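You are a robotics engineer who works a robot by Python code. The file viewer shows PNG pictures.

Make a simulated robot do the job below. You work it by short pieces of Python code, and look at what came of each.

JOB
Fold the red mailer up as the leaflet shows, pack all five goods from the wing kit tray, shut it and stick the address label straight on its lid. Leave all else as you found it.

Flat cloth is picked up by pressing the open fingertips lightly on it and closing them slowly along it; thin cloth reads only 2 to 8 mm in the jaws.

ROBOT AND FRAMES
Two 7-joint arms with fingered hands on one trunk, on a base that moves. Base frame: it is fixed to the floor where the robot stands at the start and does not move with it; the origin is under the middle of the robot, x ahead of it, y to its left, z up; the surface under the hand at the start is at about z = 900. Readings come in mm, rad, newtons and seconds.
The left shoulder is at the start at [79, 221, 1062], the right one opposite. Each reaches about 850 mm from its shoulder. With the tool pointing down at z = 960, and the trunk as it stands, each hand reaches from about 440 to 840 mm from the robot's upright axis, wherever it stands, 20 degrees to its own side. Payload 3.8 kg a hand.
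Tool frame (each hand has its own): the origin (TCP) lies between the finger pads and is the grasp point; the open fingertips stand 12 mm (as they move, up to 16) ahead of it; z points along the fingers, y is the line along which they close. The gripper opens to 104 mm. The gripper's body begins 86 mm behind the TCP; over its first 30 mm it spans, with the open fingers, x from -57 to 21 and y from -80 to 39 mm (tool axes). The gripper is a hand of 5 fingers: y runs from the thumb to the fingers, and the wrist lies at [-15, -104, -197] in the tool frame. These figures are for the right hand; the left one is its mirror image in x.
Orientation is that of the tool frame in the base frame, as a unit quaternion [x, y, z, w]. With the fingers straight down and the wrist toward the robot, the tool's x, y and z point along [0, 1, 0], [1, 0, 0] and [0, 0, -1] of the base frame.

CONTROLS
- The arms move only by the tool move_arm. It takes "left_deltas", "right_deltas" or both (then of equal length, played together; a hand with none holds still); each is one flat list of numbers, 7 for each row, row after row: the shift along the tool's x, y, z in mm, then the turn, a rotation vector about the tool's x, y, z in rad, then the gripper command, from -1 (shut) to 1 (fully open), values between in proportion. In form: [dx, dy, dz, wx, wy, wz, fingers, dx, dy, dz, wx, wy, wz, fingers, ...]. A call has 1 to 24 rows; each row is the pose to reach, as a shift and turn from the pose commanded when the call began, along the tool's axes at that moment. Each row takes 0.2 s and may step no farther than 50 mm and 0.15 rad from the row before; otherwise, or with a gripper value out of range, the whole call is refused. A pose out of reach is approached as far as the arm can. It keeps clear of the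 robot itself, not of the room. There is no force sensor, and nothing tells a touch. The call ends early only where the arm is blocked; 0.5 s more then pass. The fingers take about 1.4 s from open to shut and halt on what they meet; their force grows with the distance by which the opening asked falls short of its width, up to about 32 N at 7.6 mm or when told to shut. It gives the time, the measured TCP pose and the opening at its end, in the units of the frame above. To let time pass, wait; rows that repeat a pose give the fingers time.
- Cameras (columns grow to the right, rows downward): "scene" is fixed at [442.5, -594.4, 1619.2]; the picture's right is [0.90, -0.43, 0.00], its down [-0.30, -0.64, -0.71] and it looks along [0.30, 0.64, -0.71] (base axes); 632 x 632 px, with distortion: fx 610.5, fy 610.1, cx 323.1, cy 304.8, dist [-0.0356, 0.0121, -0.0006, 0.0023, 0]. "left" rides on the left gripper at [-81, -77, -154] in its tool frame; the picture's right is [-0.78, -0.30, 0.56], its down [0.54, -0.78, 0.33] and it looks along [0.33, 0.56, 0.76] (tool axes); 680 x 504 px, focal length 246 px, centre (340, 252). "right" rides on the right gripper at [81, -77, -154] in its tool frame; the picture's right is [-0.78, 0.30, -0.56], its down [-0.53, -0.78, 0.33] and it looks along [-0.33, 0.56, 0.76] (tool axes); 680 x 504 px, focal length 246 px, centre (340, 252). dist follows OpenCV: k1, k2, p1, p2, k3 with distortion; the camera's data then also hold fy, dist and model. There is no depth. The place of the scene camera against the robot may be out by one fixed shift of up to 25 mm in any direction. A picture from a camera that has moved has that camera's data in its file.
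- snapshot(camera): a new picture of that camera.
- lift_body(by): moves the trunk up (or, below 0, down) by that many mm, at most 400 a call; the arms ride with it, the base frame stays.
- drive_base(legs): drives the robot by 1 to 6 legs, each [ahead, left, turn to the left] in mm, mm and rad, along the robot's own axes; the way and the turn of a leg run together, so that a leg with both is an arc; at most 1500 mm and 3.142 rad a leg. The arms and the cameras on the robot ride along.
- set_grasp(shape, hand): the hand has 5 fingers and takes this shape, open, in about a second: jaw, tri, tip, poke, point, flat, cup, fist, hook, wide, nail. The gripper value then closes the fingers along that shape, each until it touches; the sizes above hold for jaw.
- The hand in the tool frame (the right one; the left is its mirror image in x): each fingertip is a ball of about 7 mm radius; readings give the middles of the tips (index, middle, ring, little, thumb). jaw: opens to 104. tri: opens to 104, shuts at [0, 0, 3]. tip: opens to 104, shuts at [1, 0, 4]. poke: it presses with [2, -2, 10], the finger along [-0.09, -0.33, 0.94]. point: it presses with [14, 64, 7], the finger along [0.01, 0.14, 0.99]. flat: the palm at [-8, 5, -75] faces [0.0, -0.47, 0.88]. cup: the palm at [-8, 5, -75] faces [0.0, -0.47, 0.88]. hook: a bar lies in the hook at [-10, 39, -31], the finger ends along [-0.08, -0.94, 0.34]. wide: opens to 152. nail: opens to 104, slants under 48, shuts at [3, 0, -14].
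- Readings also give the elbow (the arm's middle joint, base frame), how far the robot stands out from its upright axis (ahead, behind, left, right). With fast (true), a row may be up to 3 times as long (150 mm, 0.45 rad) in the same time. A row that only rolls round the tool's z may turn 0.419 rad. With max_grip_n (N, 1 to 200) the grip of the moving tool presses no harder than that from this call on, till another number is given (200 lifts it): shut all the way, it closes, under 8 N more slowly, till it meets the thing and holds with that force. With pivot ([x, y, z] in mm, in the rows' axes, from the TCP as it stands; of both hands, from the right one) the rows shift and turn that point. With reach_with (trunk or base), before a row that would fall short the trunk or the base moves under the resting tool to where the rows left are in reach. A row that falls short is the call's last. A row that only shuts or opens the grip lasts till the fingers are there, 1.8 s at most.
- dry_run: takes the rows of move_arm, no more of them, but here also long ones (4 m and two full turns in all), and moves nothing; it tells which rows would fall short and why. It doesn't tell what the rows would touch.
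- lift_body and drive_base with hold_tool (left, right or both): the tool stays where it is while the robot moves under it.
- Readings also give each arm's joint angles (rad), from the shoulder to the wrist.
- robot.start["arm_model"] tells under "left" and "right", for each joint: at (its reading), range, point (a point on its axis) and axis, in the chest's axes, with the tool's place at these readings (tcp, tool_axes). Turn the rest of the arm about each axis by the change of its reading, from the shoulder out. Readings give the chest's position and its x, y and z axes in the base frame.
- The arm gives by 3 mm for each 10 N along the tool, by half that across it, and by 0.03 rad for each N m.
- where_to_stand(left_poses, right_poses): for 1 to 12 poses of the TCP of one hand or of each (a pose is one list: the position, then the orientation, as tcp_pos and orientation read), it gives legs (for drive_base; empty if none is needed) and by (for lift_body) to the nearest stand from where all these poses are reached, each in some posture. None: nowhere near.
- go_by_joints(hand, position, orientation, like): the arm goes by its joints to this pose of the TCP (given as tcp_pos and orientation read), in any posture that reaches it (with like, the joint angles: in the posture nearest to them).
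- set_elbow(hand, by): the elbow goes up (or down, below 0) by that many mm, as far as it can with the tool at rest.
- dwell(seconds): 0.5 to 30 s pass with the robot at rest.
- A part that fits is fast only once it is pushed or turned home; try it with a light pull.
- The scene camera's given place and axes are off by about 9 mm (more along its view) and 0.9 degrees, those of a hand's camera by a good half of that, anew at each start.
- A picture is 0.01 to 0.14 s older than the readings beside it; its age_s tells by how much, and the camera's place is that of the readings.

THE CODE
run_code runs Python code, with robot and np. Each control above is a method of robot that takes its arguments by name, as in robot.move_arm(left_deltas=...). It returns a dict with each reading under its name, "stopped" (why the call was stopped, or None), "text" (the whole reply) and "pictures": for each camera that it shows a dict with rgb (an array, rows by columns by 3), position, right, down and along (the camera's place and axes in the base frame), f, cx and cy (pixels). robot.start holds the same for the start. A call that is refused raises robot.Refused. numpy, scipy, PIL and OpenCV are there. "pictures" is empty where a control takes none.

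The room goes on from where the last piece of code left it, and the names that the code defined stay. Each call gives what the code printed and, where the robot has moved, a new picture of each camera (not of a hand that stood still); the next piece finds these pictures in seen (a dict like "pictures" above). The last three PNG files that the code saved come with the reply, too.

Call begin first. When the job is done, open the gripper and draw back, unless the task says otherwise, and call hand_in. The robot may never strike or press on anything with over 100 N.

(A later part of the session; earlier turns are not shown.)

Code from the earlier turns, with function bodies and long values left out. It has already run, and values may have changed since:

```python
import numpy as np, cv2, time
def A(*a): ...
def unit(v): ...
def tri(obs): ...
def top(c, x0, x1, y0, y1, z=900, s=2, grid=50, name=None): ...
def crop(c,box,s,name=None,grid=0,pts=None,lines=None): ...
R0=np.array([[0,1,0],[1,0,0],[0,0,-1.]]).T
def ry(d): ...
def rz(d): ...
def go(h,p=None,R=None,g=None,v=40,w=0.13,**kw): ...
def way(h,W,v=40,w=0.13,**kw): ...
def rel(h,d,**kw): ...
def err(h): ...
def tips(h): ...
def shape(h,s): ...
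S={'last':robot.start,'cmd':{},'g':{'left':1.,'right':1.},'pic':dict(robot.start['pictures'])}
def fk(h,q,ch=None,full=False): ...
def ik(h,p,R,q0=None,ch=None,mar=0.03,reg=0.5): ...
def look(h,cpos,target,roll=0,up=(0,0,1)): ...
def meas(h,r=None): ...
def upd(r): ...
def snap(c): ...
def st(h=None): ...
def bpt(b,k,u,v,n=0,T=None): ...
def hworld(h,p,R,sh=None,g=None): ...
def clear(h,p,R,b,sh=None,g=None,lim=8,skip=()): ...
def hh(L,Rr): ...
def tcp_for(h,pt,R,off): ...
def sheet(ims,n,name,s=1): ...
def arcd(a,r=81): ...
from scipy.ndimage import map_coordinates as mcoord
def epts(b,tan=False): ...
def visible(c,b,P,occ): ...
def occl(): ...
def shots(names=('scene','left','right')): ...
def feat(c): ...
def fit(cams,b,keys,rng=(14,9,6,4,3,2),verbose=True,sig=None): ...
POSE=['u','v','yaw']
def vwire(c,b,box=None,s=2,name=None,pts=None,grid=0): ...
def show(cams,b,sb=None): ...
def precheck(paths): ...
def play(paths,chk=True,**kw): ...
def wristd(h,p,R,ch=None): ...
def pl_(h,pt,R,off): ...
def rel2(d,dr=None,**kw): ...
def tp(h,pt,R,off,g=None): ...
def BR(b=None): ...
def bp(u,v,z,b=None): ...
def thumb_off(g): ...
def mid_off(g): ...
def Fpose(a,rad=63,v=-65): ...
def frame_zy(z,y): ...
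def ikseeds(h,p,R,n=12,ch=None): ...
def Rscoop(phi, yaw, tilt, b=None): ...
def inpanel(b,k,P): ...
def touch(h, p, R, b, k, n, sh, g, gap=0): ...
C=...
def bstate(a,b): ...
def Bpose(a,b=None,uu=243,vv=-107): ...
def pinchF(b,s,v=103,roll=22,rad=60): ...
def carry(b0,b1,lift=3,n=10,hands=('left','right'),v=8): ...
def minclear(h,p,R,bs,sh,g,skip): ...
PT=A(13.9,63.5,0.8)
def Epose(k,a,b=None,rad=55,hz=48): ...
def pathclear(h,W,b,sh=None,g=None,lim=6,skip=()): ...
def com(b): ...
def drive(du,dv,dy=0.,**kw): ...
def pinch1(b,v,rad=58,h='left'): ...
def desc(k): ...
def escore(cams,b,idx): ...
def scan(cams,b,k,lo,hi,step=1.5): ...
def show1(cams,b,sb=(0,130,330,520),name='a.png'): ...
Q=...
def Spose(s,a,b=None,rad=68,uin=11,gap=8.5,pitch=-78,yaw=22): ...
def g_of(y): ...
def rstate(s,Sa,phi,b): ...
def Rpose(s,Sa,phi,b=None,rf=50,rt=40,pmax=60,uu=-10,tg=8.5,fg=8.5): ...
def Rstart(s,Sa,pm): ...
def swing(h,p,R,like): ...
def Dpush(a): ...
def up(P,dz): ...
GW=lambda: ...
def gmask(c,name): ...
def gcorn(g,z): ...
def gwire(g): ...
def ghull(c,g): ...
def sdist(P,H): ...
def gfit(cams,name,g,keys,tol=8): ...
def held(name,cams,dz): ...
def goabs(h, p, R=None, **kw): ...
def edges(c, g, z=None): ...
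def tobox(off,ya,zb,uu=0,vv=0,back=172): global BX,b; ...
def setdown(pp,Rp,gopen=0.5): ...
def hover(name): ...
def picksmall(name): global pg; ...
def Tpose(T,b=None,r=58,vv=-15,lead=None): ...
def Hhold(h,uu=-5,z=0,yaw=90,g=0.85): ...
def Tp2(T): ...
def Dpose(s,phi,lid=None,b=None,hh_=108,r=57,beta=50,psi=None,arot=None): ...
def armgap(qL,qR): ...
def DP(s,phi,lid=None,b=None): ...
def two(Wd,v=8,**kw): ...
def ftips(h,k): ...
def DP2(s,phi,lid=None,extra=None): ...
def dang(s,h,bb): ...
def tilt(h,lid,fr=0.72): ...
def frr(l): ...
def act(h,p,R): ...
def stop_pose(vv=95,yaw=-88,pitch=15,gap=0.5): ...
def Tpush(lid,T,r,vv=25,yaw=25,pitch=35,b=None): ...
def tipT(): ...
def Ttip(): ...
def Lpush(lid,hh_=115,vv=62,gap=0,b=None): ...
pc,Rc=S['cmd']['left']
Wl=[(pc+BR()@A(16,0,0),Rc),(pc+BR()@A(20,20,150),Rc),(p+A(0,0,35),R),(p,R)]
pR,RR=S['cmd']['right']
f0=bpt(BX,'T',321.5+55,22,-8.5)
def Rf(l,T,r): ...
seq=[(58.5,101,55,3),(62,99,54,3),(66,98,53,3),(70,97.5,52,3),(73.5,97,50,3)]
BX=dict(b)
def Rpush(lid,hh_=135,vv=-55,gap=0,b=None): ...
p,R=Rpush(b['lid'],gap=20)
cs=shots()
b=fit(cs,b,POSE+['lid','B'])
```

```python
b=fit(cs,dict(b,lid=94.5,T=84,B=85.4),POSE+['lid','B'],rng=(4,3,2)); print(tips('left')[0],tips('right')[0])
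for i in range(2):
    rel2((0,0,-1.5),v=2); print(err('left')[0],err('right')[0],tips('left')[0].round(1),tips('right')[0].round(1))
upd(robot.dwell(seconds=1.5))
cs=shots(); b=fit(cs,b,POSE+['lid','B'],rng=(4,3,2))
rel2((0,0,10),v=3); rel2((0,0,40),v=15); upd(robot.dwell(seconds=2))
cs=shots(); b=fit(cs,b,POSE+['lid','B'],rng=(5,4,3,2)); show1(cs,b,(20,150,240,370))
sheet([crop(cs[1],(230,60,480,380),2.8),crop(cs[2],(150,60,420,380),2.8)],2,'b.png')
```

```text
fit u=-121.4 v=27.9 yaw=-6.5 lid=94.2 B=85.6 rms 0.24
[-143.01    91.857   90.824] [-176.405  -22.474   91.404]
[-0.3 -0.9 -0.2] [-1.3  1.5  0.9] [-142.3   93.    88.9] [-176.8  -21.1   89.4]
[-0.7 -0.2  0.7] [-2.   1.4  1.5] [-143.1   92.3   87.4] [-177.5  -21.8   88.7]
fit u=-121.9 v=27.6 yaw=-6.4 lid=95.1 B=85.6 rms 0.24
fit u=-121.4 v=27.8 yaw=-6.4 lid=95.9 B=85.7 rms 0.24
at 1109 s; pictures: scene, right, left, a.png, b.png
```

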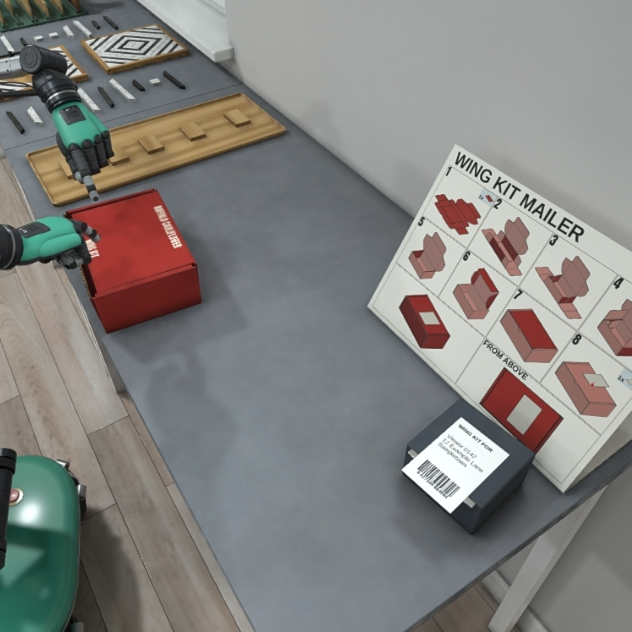

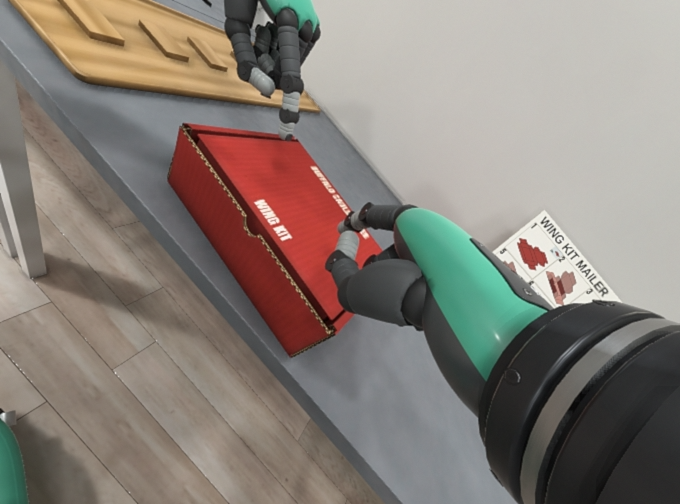

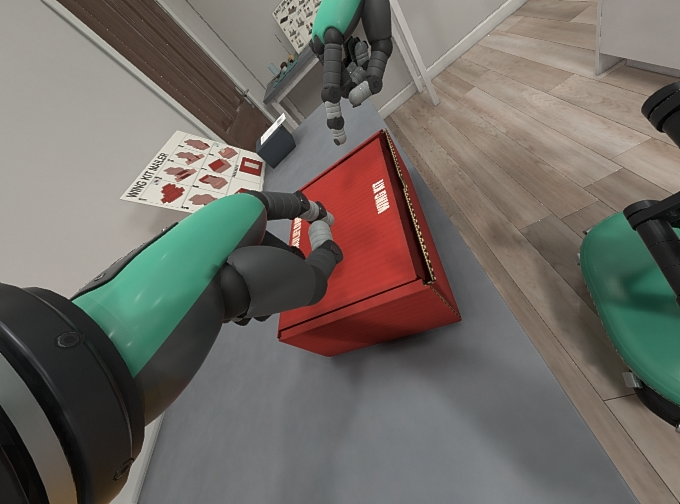

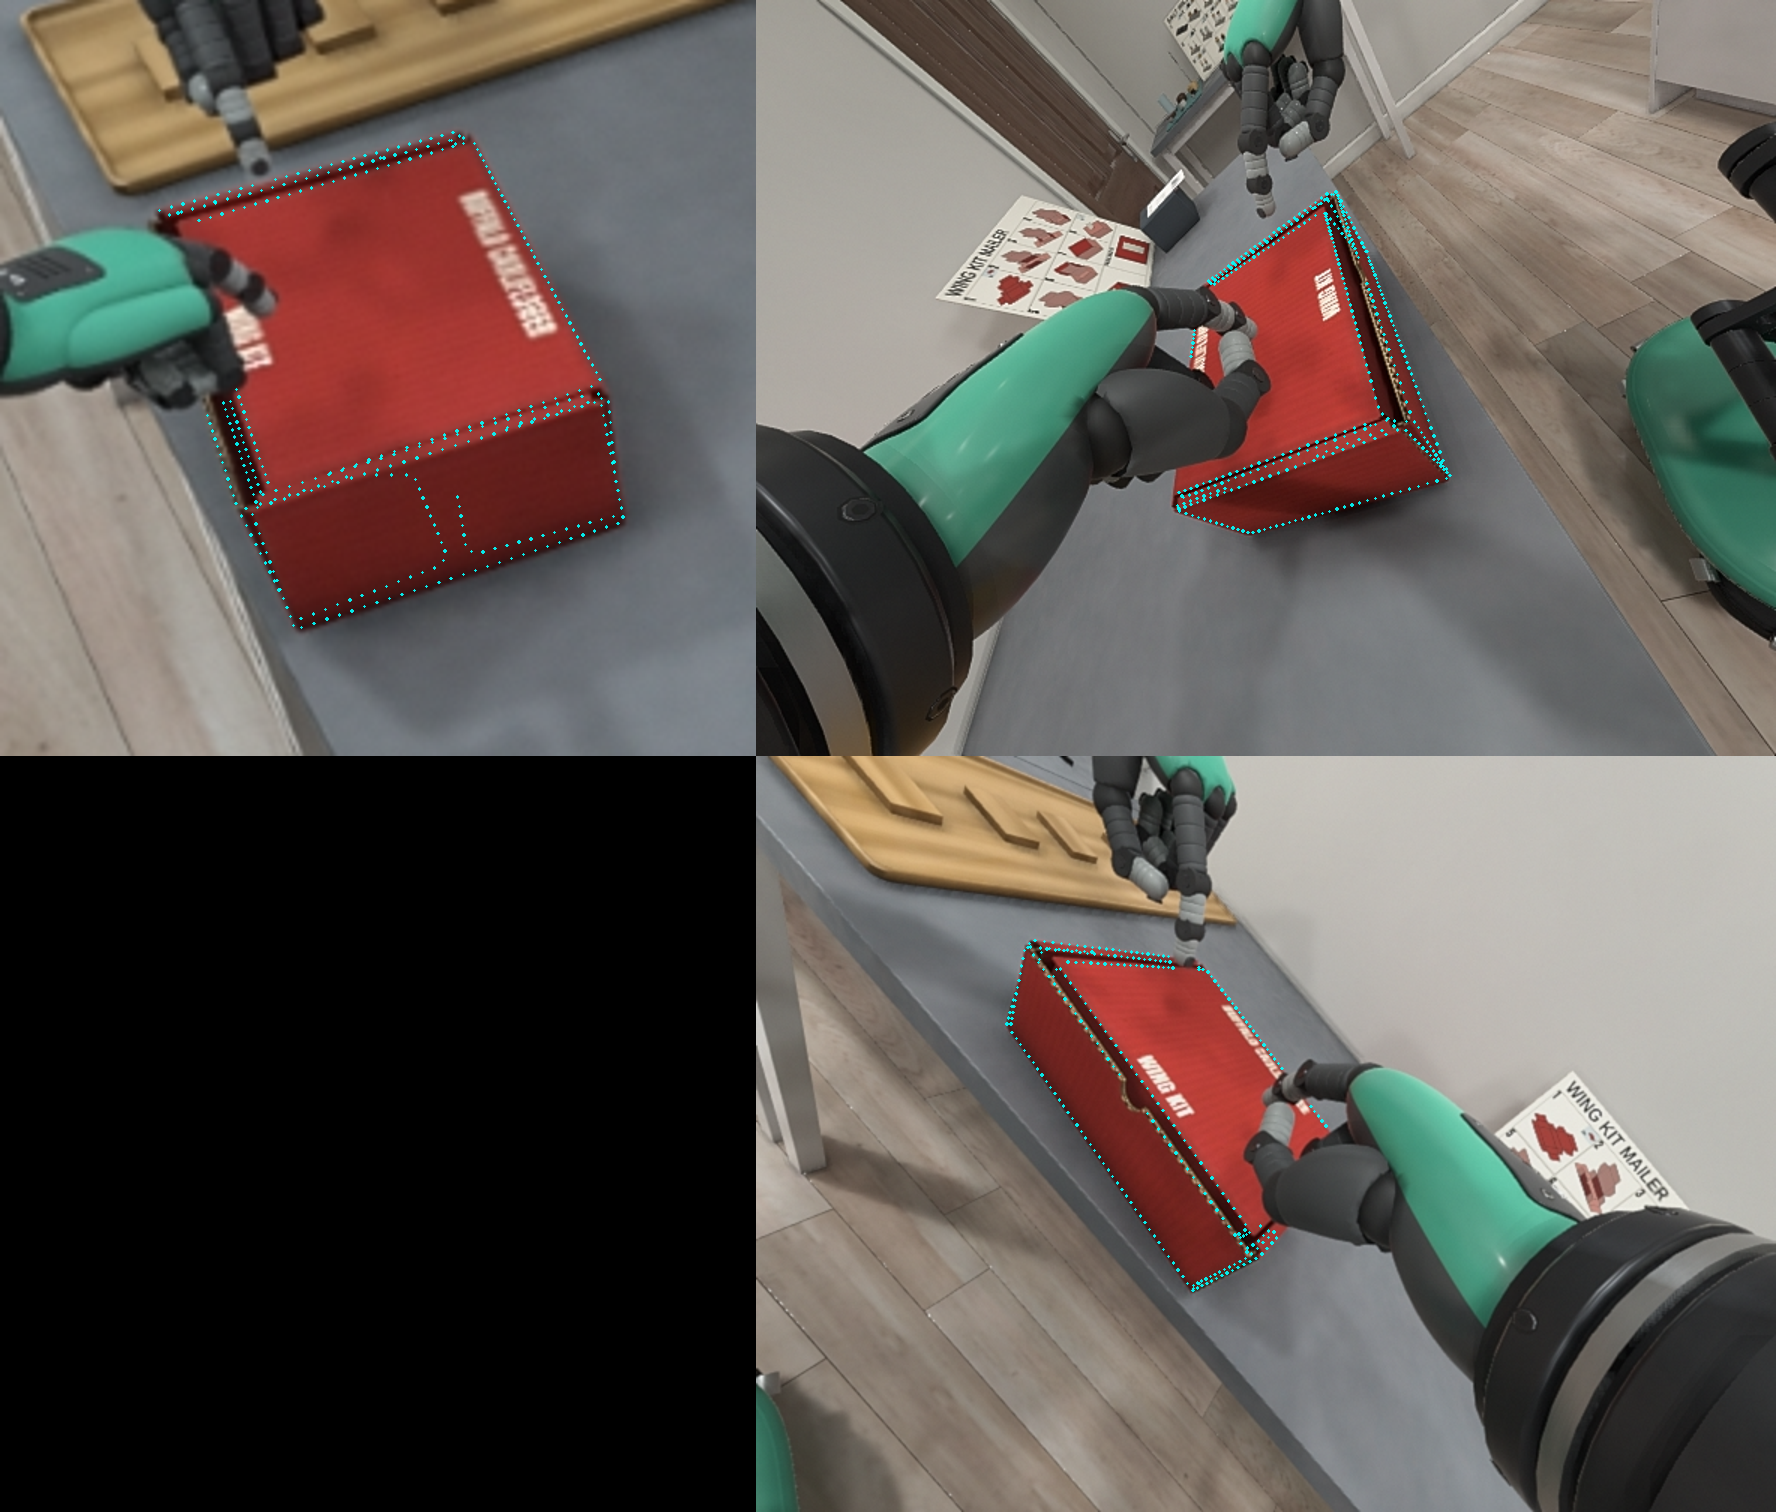

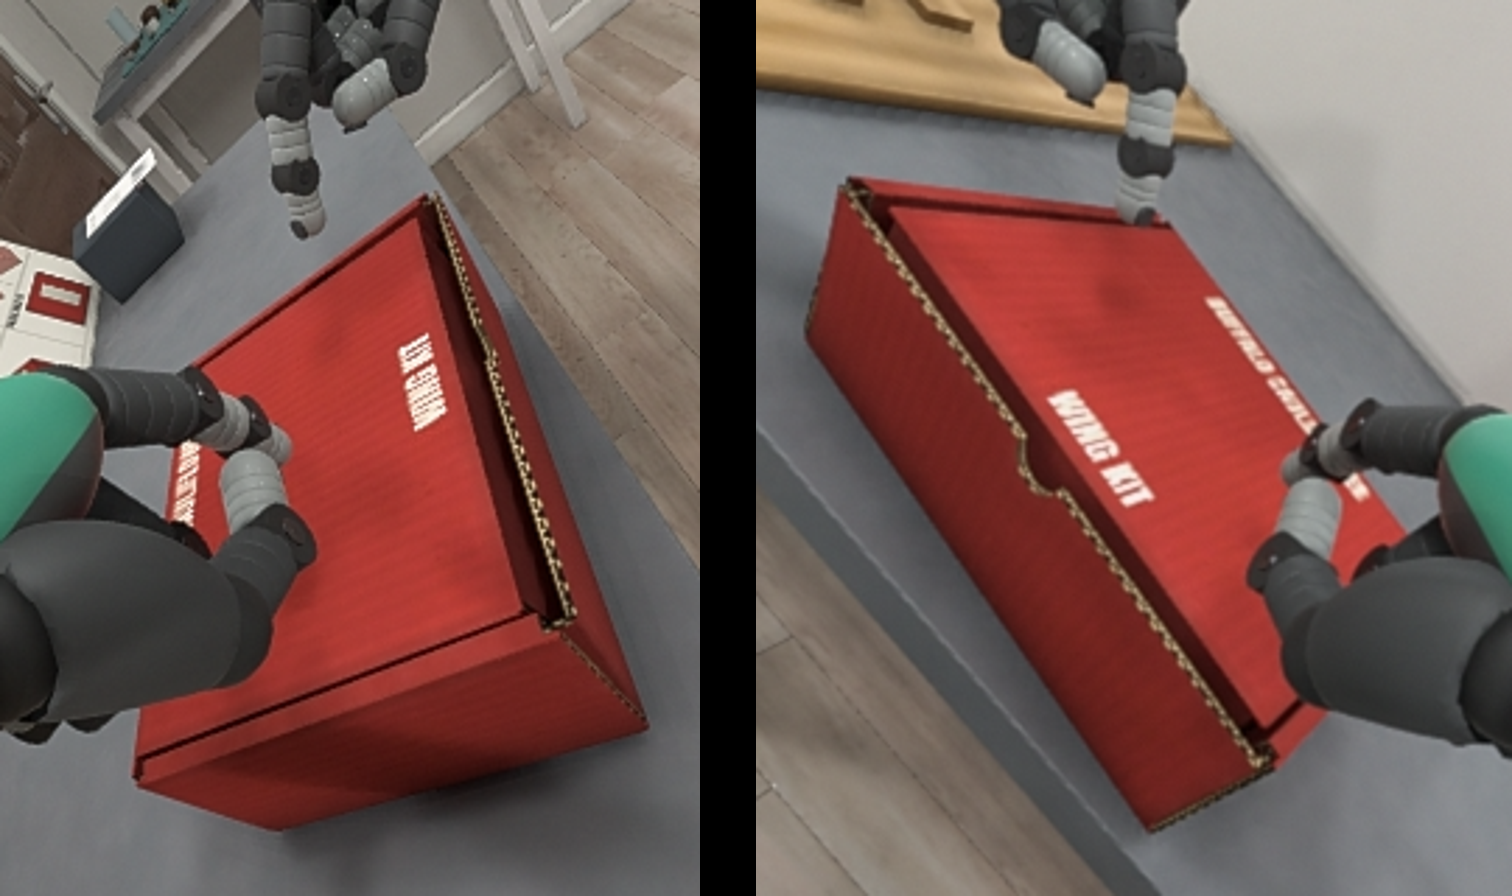

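```python
BX=dict(b,T=83.5); b=dict(BX)
two({'left':[(A(-160,240,210),rz(-45)@ry(-12)@R0)],'right':[(A(-215,-150,200),rz(10)@ry(-12)@R0)]},v=30)
csc=snap('scene'); cl=snap('left'); cr=snap('right'); b=fit([csc,cl,cr],b,POSE+['lid','B'],rng=(5,4,3,2)); BX=dict(b)
crop(csc,(390,385,550,545),7,'a.png',grid=10)
top(csc,-230,-10,-120,170,z=83,s=4,name='b.png')
```

```text
fit u=-122.1 v=27.5 yaw=-6.6 lid=96.7 B=85.4 rms 0.26
at 1111 s; pictures: scene, right, left, a.png, b.png
```

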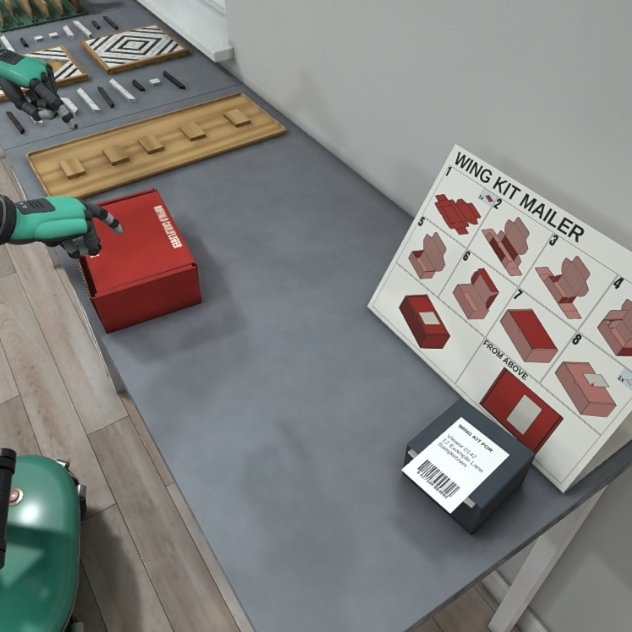

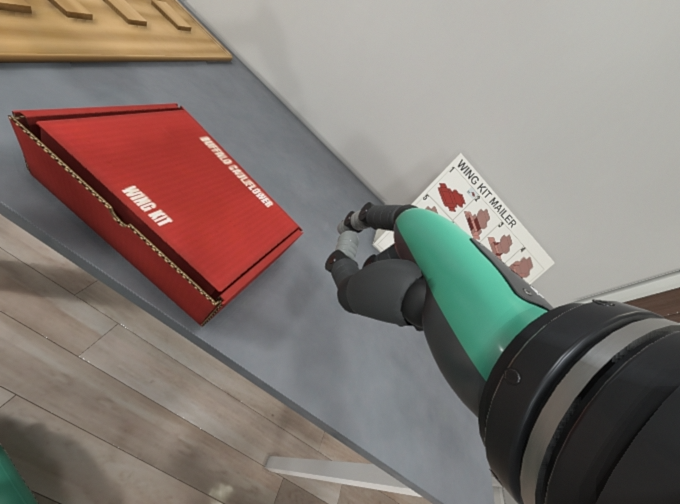

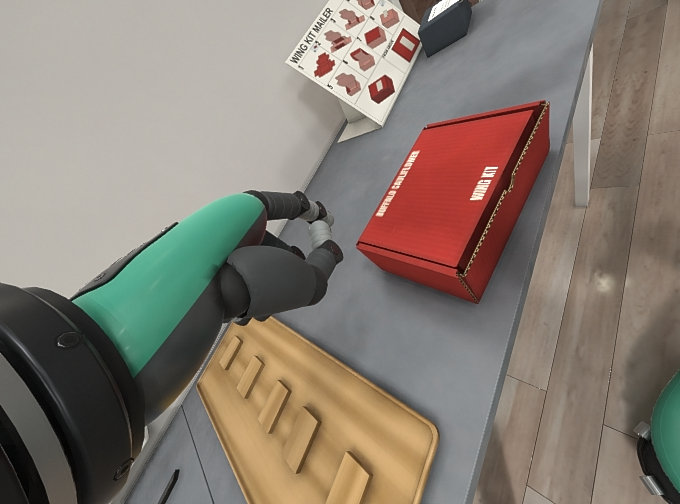

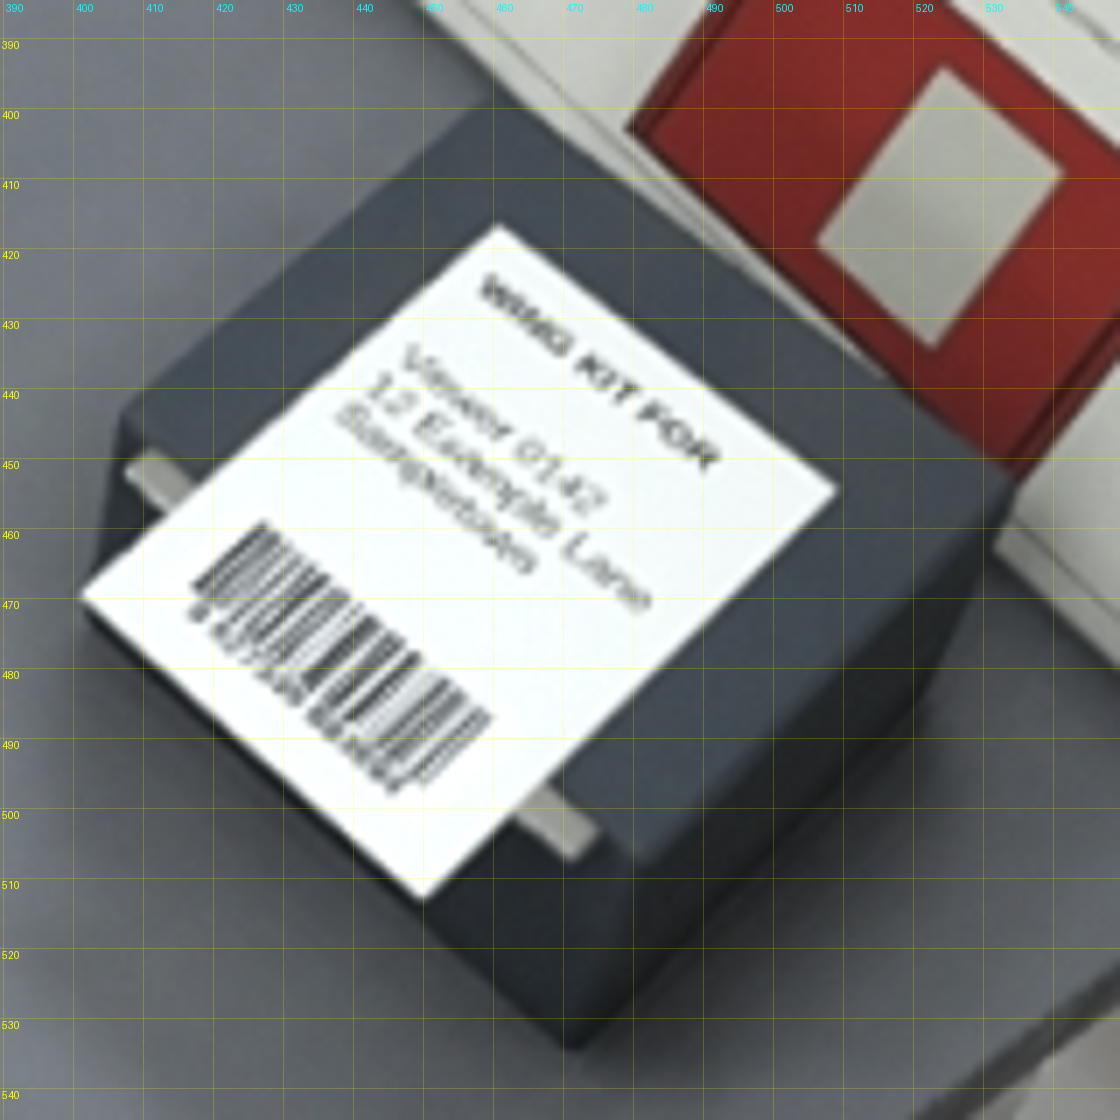

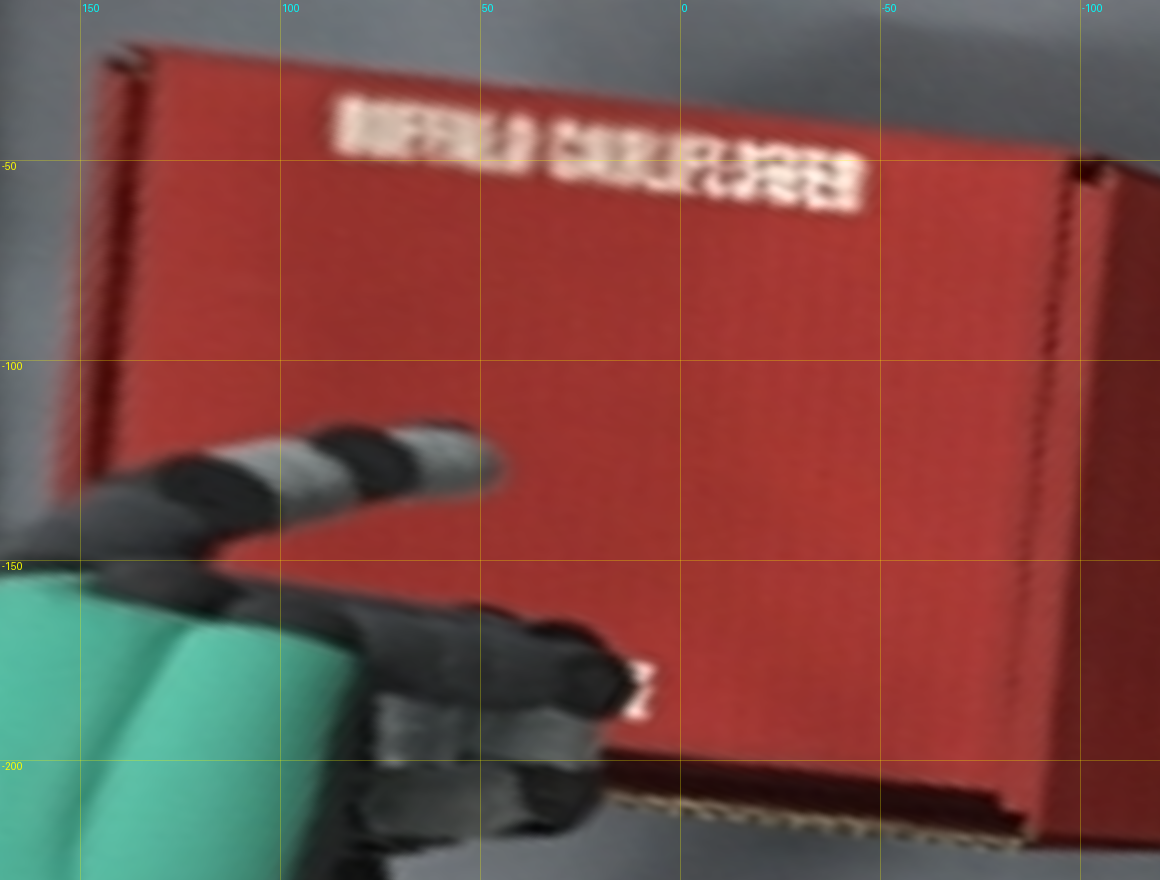

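```python
LAB=[csc]
drive(0,0,16); drive(30,-430,0); shape('right','tri'); shape('left','jaw')
st('left'); st('right')
p,R=look('right',A(-110,-470,260),A(70,-583,70)); print(p,R.round(2),wristd('right',p,R))
for roll in [-60,-40,-20,0,20,40,60]:
    p,R=look('right',A(-110,-470,260),A(70,-583,70),roll); q_,e=ik('right',p,R,np.array(S['last']['right_joint angles'])); print(roll,p.round(0),R[:,2].round(2),R[:,1].round(2),wristd('right',p,R),q_.round(2),round(e,1))
```

```text
chest [-644.   63.  255.] hd -3.4
chest [-641. -368.  255.] hd -3.5
left jaw p [-220.1  -67.6  211.5] err [0.8 0.4 1.1] [0. 0. 0.] w 95.5 q [ 1.33  1.9  -0.81  2.23  1.96 -0.95 -0.05] elb [-633.  139.  294.]
right tri p [-170.3 -455.2  202. ] err [1.1 1.7 0. ] [ 0.2 -0.1  0.2] w 95.8 q [ 1.77  0.9  -1.24  2.15  1.22 -1.25  0.79] elb [-428. -814.  271.]
[ -10.18  -531.032  108.513] [[ 0.5   0.63  0.59]
 [ 0.6  -0.75  0.29]
 [ 0.62  0.21 -0.75]] 422
-60 [ -17. -563.  121.] [ 0.11 -0.08 -0.99] [ 0.99 -0.    0.11] 476 [ 1.66  0.72 -1.35  1.6   0.94 -1.29  0.82] 0.0
-40 [ -18. -553.  114.] [ 0.25  0.1  -0.96] [ 0.94 -0.27  0.21] 449 [ 1.56  0.77 -1.3   1.73  0.75 -1.26  1.24] 0.0
-20 [ -16. -542.  110.] [ 0.41  0.23 -0.88] [ 0.81 -0.52  0.25] 429 [ 1.48  0.78 -1.3   1.82  0.55 -1.28  1.68] 0.0
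0 [ -10. -531.  109.] [ 0.59  0.29 -0.75] [ 0.63 -0.75  0.21] 422 [ 1.36  0.72 -1.23  1.85  0.33 -1.38  2.05] 0.0
20 [  -2. -522.  110.] [ 0.75  0.28 -0.6 ] [ 0.42 -0.9   0.1 ] 428 [ 1.24  0.61 -1.16  1.82  0.12 -1.5   2.37] 0.0
40 [   7. -515.  115.] [ 0.88  0.21 -0.43] [ 0.2  -0.98 -0.07] 446 [ 1.12  0.45 -1.04  1.74 -0.1  -1.61  2.61] 0.0
60 [  16. -513.  122.] [ 0.96  0.07 -0.27] [-0.01 -0.96 -0.27] 473 [ 1.12  0.31 -1.03  1.61 -0.2  -1.7   2.92] 0.0
at 1118 s; pictures: scene, right, left
```

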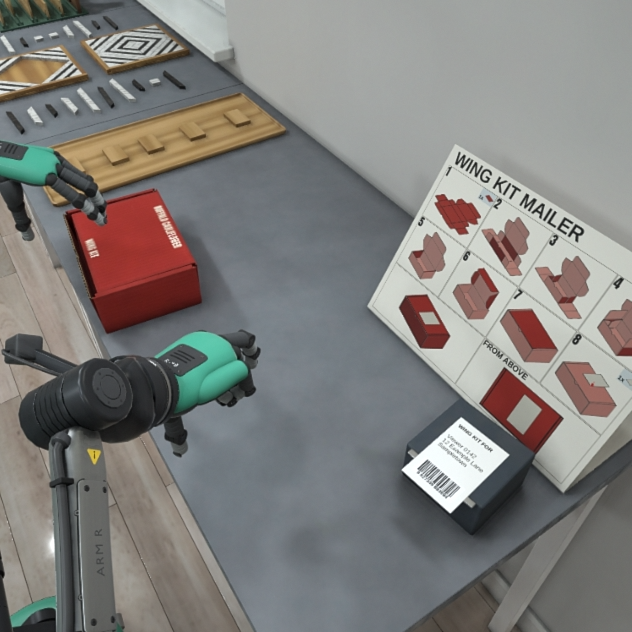

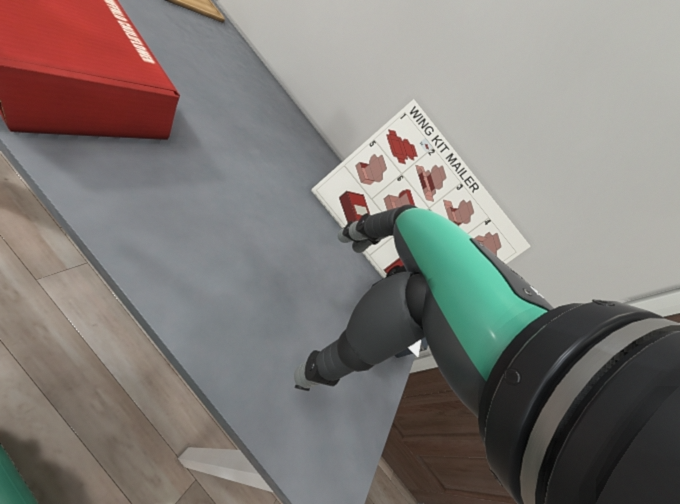

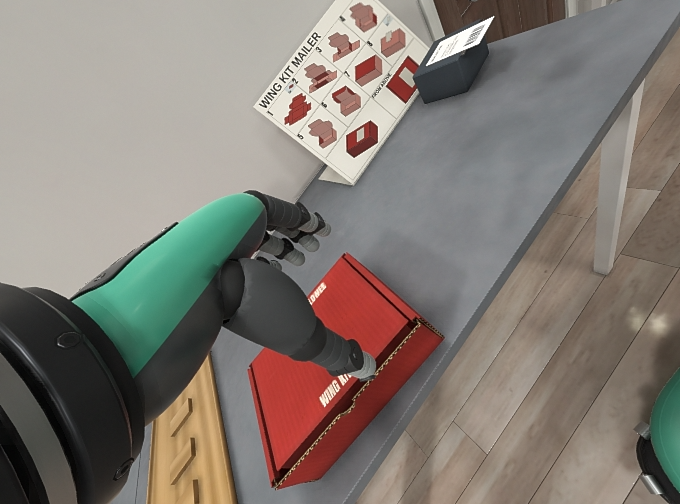

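```python
go('right',A(-40,-680,170),rz(-15)@R0,g=-0.6,v=30); st('right')
go('left',A(-60,-400,130),rz(-45)@ry(-10)@R0,g=-0.6,v=30); st('left')
cr1=snap('right'); cl1=snap('left'); cs1=snap('scene')
```

```text
right tri p [ -39.1 -677.2  170. ] err [0.9 2.8 0. ] [ 0.2 -0.   0.3] w 24.9 q [ 1.76  0.89 -1.3   1.52  1.12 -1.43  0.8 ] elb [-422. -813.  266.]
left jaw p [ -58.  -401.1  132.3] err [ 2.  -1.1  2.3] [-0.3  0.2 -0.1] w 21.9 q [ 1.42  0.52 -1.03  1.63  1.11 -1.17  0.26] elb [-322.  -44.  187.]
at 1125 s; pictures: scene, right, left
```

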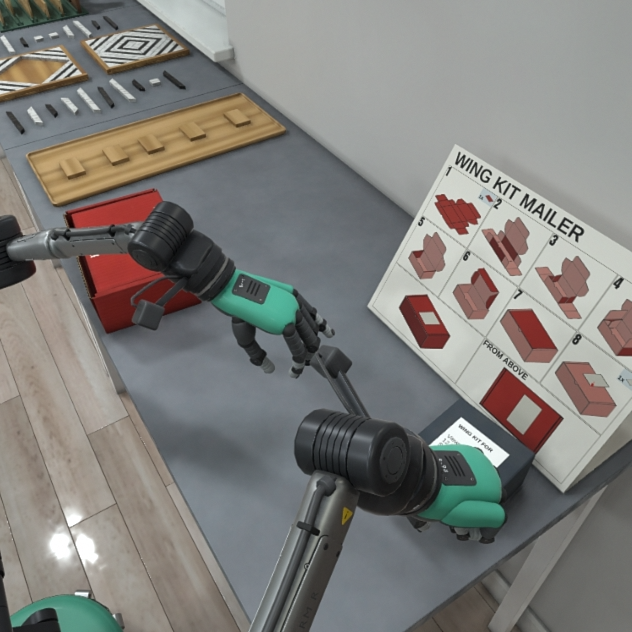

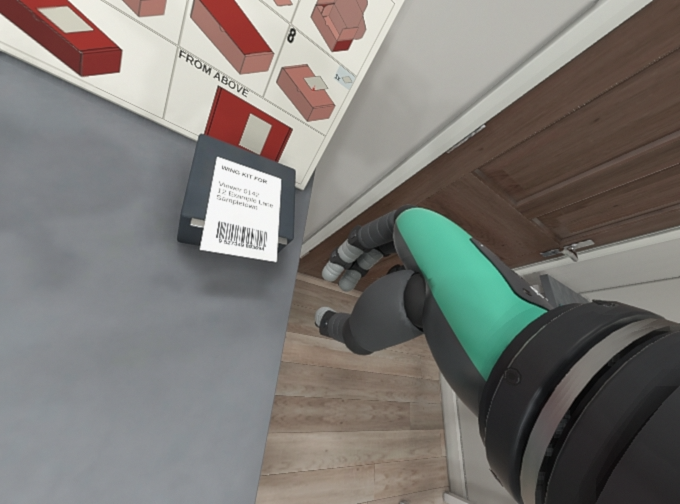

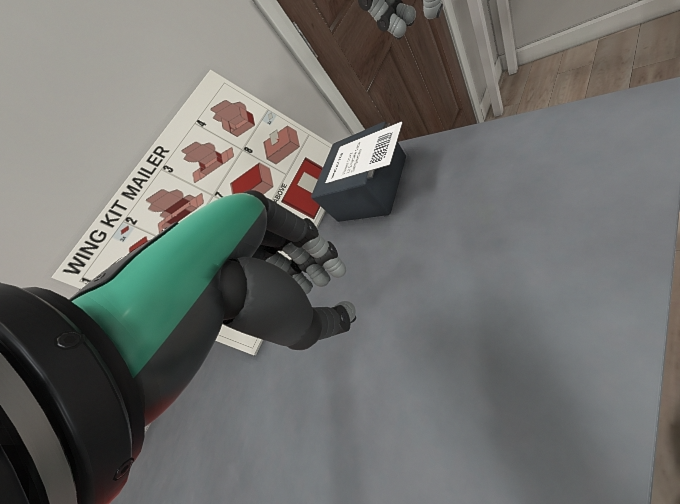

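```python
def quad(c,guess,w=3.0):
    # refine 4 corners by fitting lines to bright/dark edges
    g=cv2.cvtColor(c['rgb'],cv2.COLOR_RGB2GRAY).astype(float); g=np.minimum(c['rgb'][...,2].astype(float),g); Q=np.array(guess,float)
    for it in range(3):
        Ls=[]; cen=Q.mean(0)
        for i in range(4):
            a,d=Q[i],Q[(i+1)%4]-Q[i]; n=unit([-d[1],d[0]]); n*=np.sign(n@(a-cen))
            ts=np.linspace(0.1,0.9,25); ss=np.arange(-w,w+.01,0.1); X=a+ts[:,None,None]*d+ss[None,:,None]*n
            v=mcoord(g,[X[...,1],X[...,0]],order=1); hi=v[:,:8].max(1); lo=v[:,-8:].mean(1); th=(hi+lo)/2
            j=np.array([len(ss)-1-np.argmax(v[k,::-1]>th[k]) for k in range(len(ts))]); P=X[np.arange(len(ts)),j]; P=P[hi-lo>25]
            if len(P)<6: P=a+ts[:,None]*d
            vx,vy,x0,y0=cv2.fitLine(P.astype(np.float32),cv2.DIST_HUBER,0.4,0.01,0.01).ravel(); Ls.append(np.cross([x0,y0,1],[x0+vx,y0+vy,1]))
        Q=np.array([(lambda p:p[:2]/p[2])(np.cross(Ls[i-1],Ls[i])) for i in range(4)])
    return Q
qs_=quad(csc,[(461,416.5),(509,454.5),(450,513),(401,469.5)])
qr_=quad(cr1,[(217,157),(281,179),(276,262),(200,250)])
ql_=quad(cl1,[(326,182),(340,147),(402,122),(389,164)])
LC=[]
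for i in range(4):
    P_,res=tri([(csc,qs_[i]),(cr1,qr_[i]),(cl1,ql_[i])]); LC.append(P_); print(P_.round(1),res, tri([(cr1,qr_[i]),(cl1,ql_[i])])[0].round(1))
LC=np.array(LC); print([np.linalg.norm(LC[i]-LC[(i+1)%4]).round(1) for i in range(4)])
lo=[np.linspace(LC[i],LC[(i+1)%4],4) for i in range(4)]
sheet([crop(cr1,(160,115,320,275),5,lines=lo),crop(cl1,(290,95,430,235),5.7,lines=lo)],2,'a.png')
```

```text
[ 115.7 -560.7   76. ] [array([ 0.1, -0.4]), array([0., 0.]), array([ 0.3, -0. ])] [ 115.8 -560.6   76.2]
[ 127.2 -636.5   76.9] [array([ 0.2, -0.4]), array([-0.1, -0. ]), array([ 0.3, -0.1])] [ 127.4 -636.4   77. ]
[  14.1 -654.7   76.6] [array([ 0. , -0.2]), array([ 0.1, -0.2]), array([ 0.4, -0.1])] [  13.9 -654.4   76.9]
[   2.1 -579.2   76.1] [array([-0. , -0.1]), array([ 0.1, -0.3]), array([ 0.3, -0.1])] [   2.  -579.    76.3]
[np.float64(76.6), np.float64(114.6), np.float64(76.5), np.float64(115.1)]
at 1125 s; pictures: a.png
```

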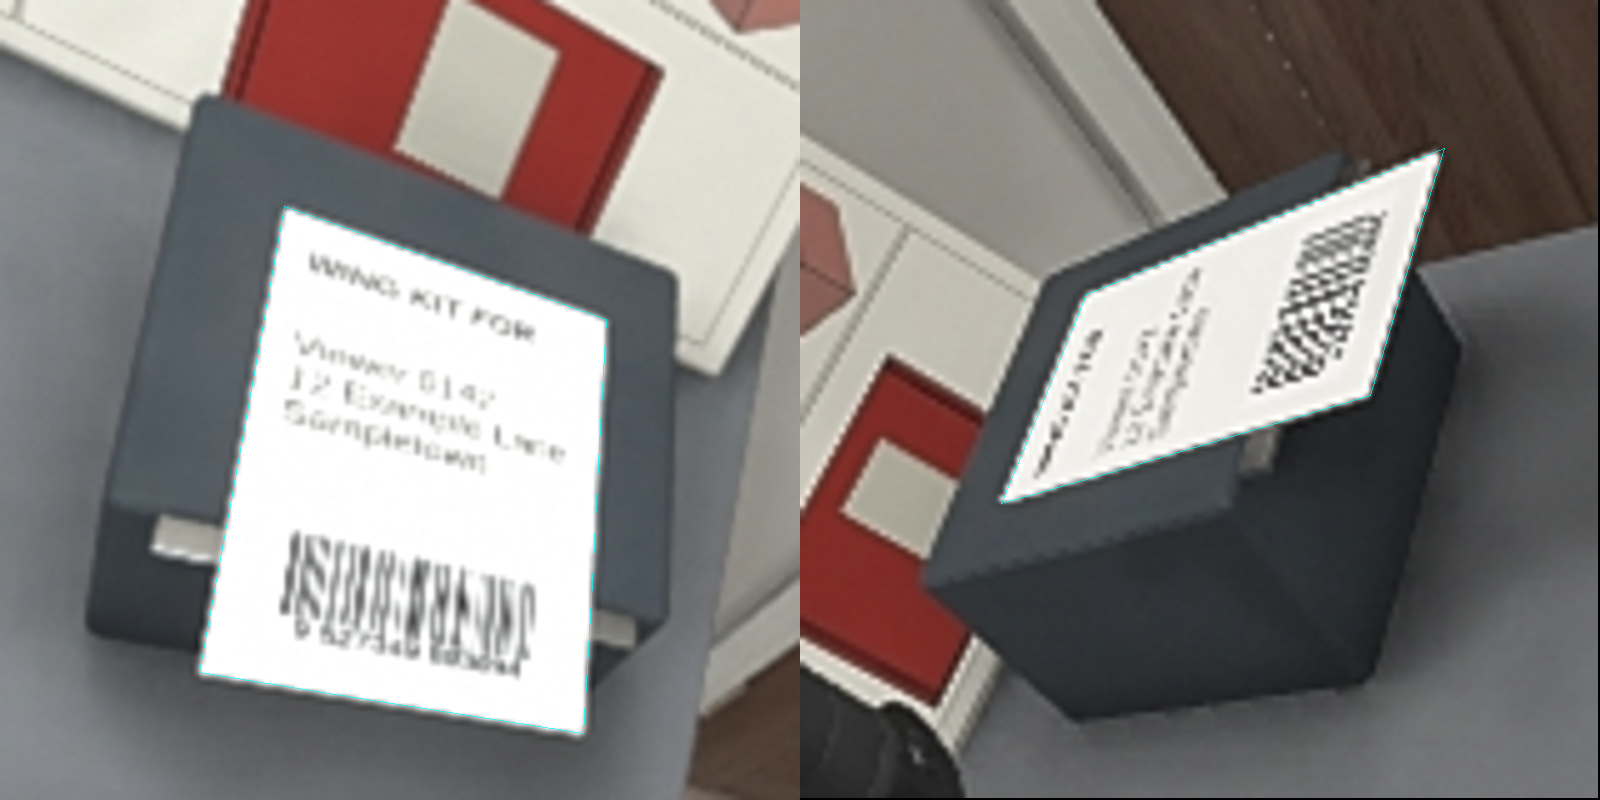

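```python
LO=LC.mean(0); lx=unit((LC[0]+LC[1]-LC[2]-LC[3])*A(1,1,0)); LYAW=np.degrees(np.arctan2(lx[1],lx[0])); LR=rz(LYAW); print(LO,LYAW)
for nm,obs in [('bar front-left',[(csc,(407.3,451.8)),(cr1,(190,224.6))]),('top front-left',[(csc,(406.6,443.3)),(cr1,(182,215)),(cl1,(365.5,183.5))]),('top back-left',[(csc,(459.5,397.5)),(cr1,(199,134))]),('foot front-left',[(cr1,(177.5,241)),(cl1,(390,214.5))])]:
    P_,res=tri(obs); print(nm,((P_-LO*A(1,1,0))@LR).round(1),res)
PA=62
Rg=LR@ry(-PA)@R0; pin=LO+LR@A(-57.3+12,0,0); pg=pin-Rg@A(0,-1,3)
print(pg,wristd('right',pg,Rg)); q_,e=ik('right',pg,Rg,np.array(S['last']['right_joint angles'])); print(q_.round(2),e,fk('right',q_,full=True)[2][3:6].round(0))
C,r_,nm=hworld('right',pg,Rg,'tri',-0.5); i=(C[:,2]-r_).argmin(); print(nm[i],(C[:,2]-r_)[i]); Q=(C-LO*A(1,1,0))@LR
for k in ['th3','idx3','mid3','rng2','lit2']: print(k,Q[nm==k][-1].round(1))
```

```text
[  64.75  -607.757   76.405] 9.18180653306445
bar front-left [-32.8  49.8  74.5] [array([-0.1,  0.1]), array([ 0.1, -0.2])]
top front-left [-24.2  58.4  73.6] [array([-0. ,  0.7]), array([-0.5,  0. ]), array([-0.6, -0.1])]
top back-left [81.3 59.1 74.1] [array([-0. ,  0.1]), array([-0.1, -0.2])]
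foot front-left [-23.   58.4   1. ] [array([-0. ,  0.1]), array([-0., -0.])]
[  17.879 -615.333   78.696] 456
Traceback (most recent call last):
  File "code201", line 6, in <module>
    print(pg,wristd('right',pg,Rg)); q_,e=ik('right',pg,Rg,np.array(S['last']['right_joint angles'])); print(q_.round(2),e,fk('right',q_,full=True)[2][3:6].round(0))
                                                                                                                           ^^^^^^^^^^^^^^^^^^^^^^^^^^^^^^^^^^^^^^
AttributeError: 'list' object has no attribute 'round'. Did you mean: 'count'?
at 1125 s; pictures: none, as the robot has not moved
```

```python
C,r_,nm=hworld('right',pg,Rg,'tri',-0.5); i=(C[:,2]-r_).argmin(); print(nm[i],(C[:,2]-r_)[i]); Q=(C-LO*A(1,1,0))@LR
for k in ['th3','idx3','mid3','rng2','lit2']: print(k,Q[nm==k][-1].round(1))
pre=pg+LR@A(-40,0,0)
print(hh(meas('left')+('jaw',-0.6),(pre+A(-20,0,60),Rg,'tri',-0.45)),hh(meas('left')+('jaw',-0.6),(pg,Rg,'tri',-0.45)))
go('left',A(-30,-400,150),rz(-60)@ry(-5)@R0,v=25)
way('right',[(pre+A(-20,-10,70),Rg,-0.45),(pre,Rg,-0.45)],v=20); upd(robot.dwell(seconds=0.5)); st('right')
print(S['last']['right_fingertips'],((tips('right')-LO*A(1,1,0))@LR).round(1))
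cr2=snap('right'); cl2=snap('left')
sheet([crop(cr2,(220,150,440,370),3.6,lines=lo),crop(cl2,(280,60,500,280),3.6,lines=lo,pts=tips('right')[[0,1,4]])],2,'a.png')
```

```text
wrist 33.3555951463934
th3 [-54.8   0.   59.4]
idx3 [-34.3   8.   94.9]
mid3 [-34.3  -9.   94.9]
rng2 [-82.8 -25.8  94.7]
lit2 [-89.1 -38.2  99.6]
(170.2, 'idx1', 'idx2') (164.8, 'idx3', 'cam')
right tri p [ -19.9 -620.6   79.2] err [1.7 1.1 0.5] [ 0.2 -0.   0.3] w 28.0 q [ 0.99  1.11 -1.22  1.85 -0.98 -0.61  2.19] elb [-507. -846.  155.]
[[8.9, 21.3, 3.6], [-8.8, 21.1, 3.6], [-25.5, -7.6, -55.7], [-36.8, -7.8, -61.9], [-0.3, -22.3, 2.2]] [[ -72.5    9.7   96.4]
 [ -72.5   -8.    96.1]
 [-138.2  -25.    98.5]
 [-143.8  -36.3  101.2]
 [ -94.1    0.5   58.5]]
at 1130 s; pictures: scene, right, left, a.png
```

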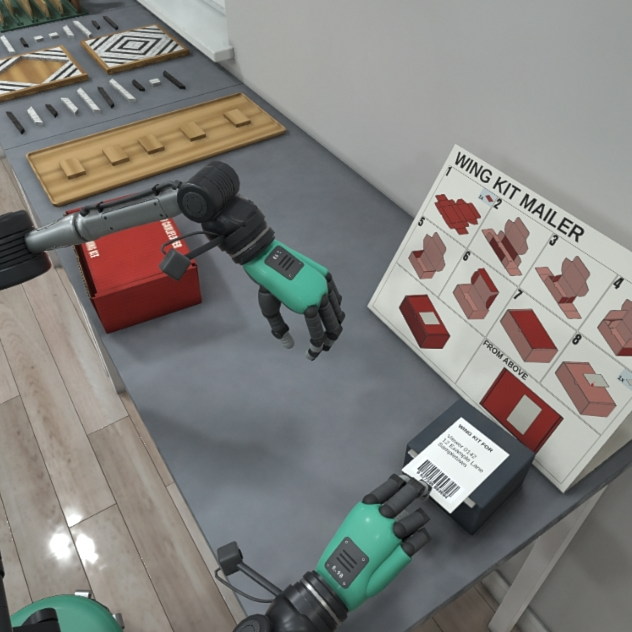

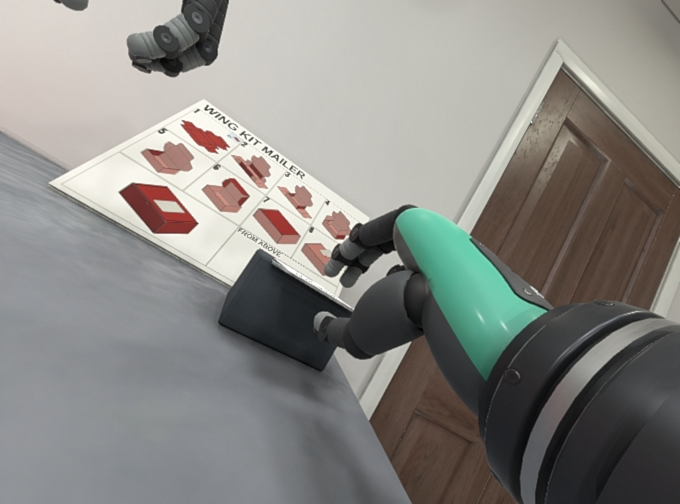

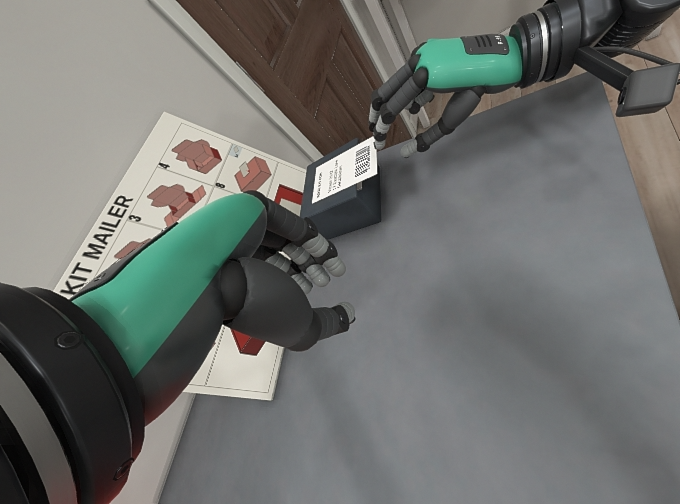

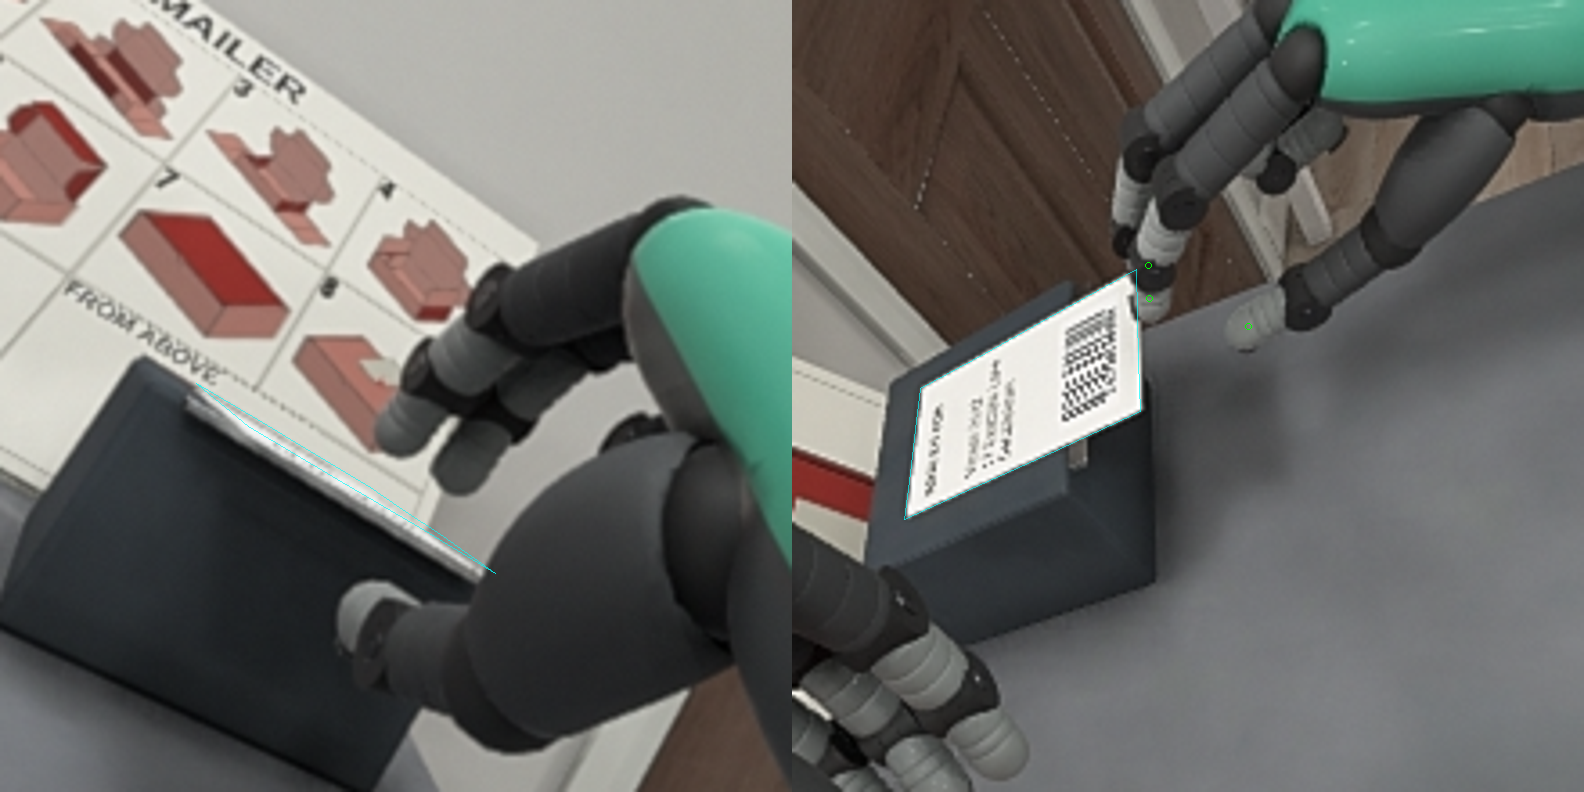

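```python
rel('right',LR@A(0,-0.5,-1.8),v=4); rel('right',LR@A(38,0,0),v=7); st('right'); print(((tips('right')[[0,1,4]]-LO*A(1,1,0))@LR).round(1))
c1=snap('left')
go('right',g=-0.75,max_grip_n=10); go('right',g=-1,max_grip_n=10); upd(robot.dwell(seconds=1.5)); st('right')
print(S['last']['right_fingertips'],((tips('right')[[0,1,4]]-LO*A(1,1,0))@LR).round(1))
cr2=snap('right'); cl2=snap('left')
sheet([crop(cr2,(220,190,420,390),4,lines=lo),crop(cl2,(290,90,450,250),5,lines=lo)],2,'a.png')
```

```text
right tri p [  17.9 -612.4   75.9] err [ 2.   3.7 -1. ] [0.1 0.  0.1] w 28.0 q [ 1.05  0.99 -1.23  1.7  -1.   -0.56  2.2 ] elb [-481. -830.  147.]
[[-33.8  11.7  93. ]
 [-33.9  -6.   92.8]
 [-55.5   2.6  55.2]]
right tri p [  17.3 -614.    79. ] err [1.4 2.2 2.1] [ 0.3 -0.6  0.2] w 1.7 q [ 1.05  0.99 -1.23  1.7  -1.01 -0.56  2.21] elb [-477. -826.  142.]
[[9.6, 5.0, 4.4], [-8.7, 6.1, 4.0], [-24.9, -3.8, -65.0], [-36.9, -5.1, -70.3], [0.4, -9.0, 2.0]] [[-41.6  11.   81.4]
 [-41.4  -7.3  82.6]
 [-50.2   1.9  70.1]]
at 1136 s; pictures: scene, right, a.png
```

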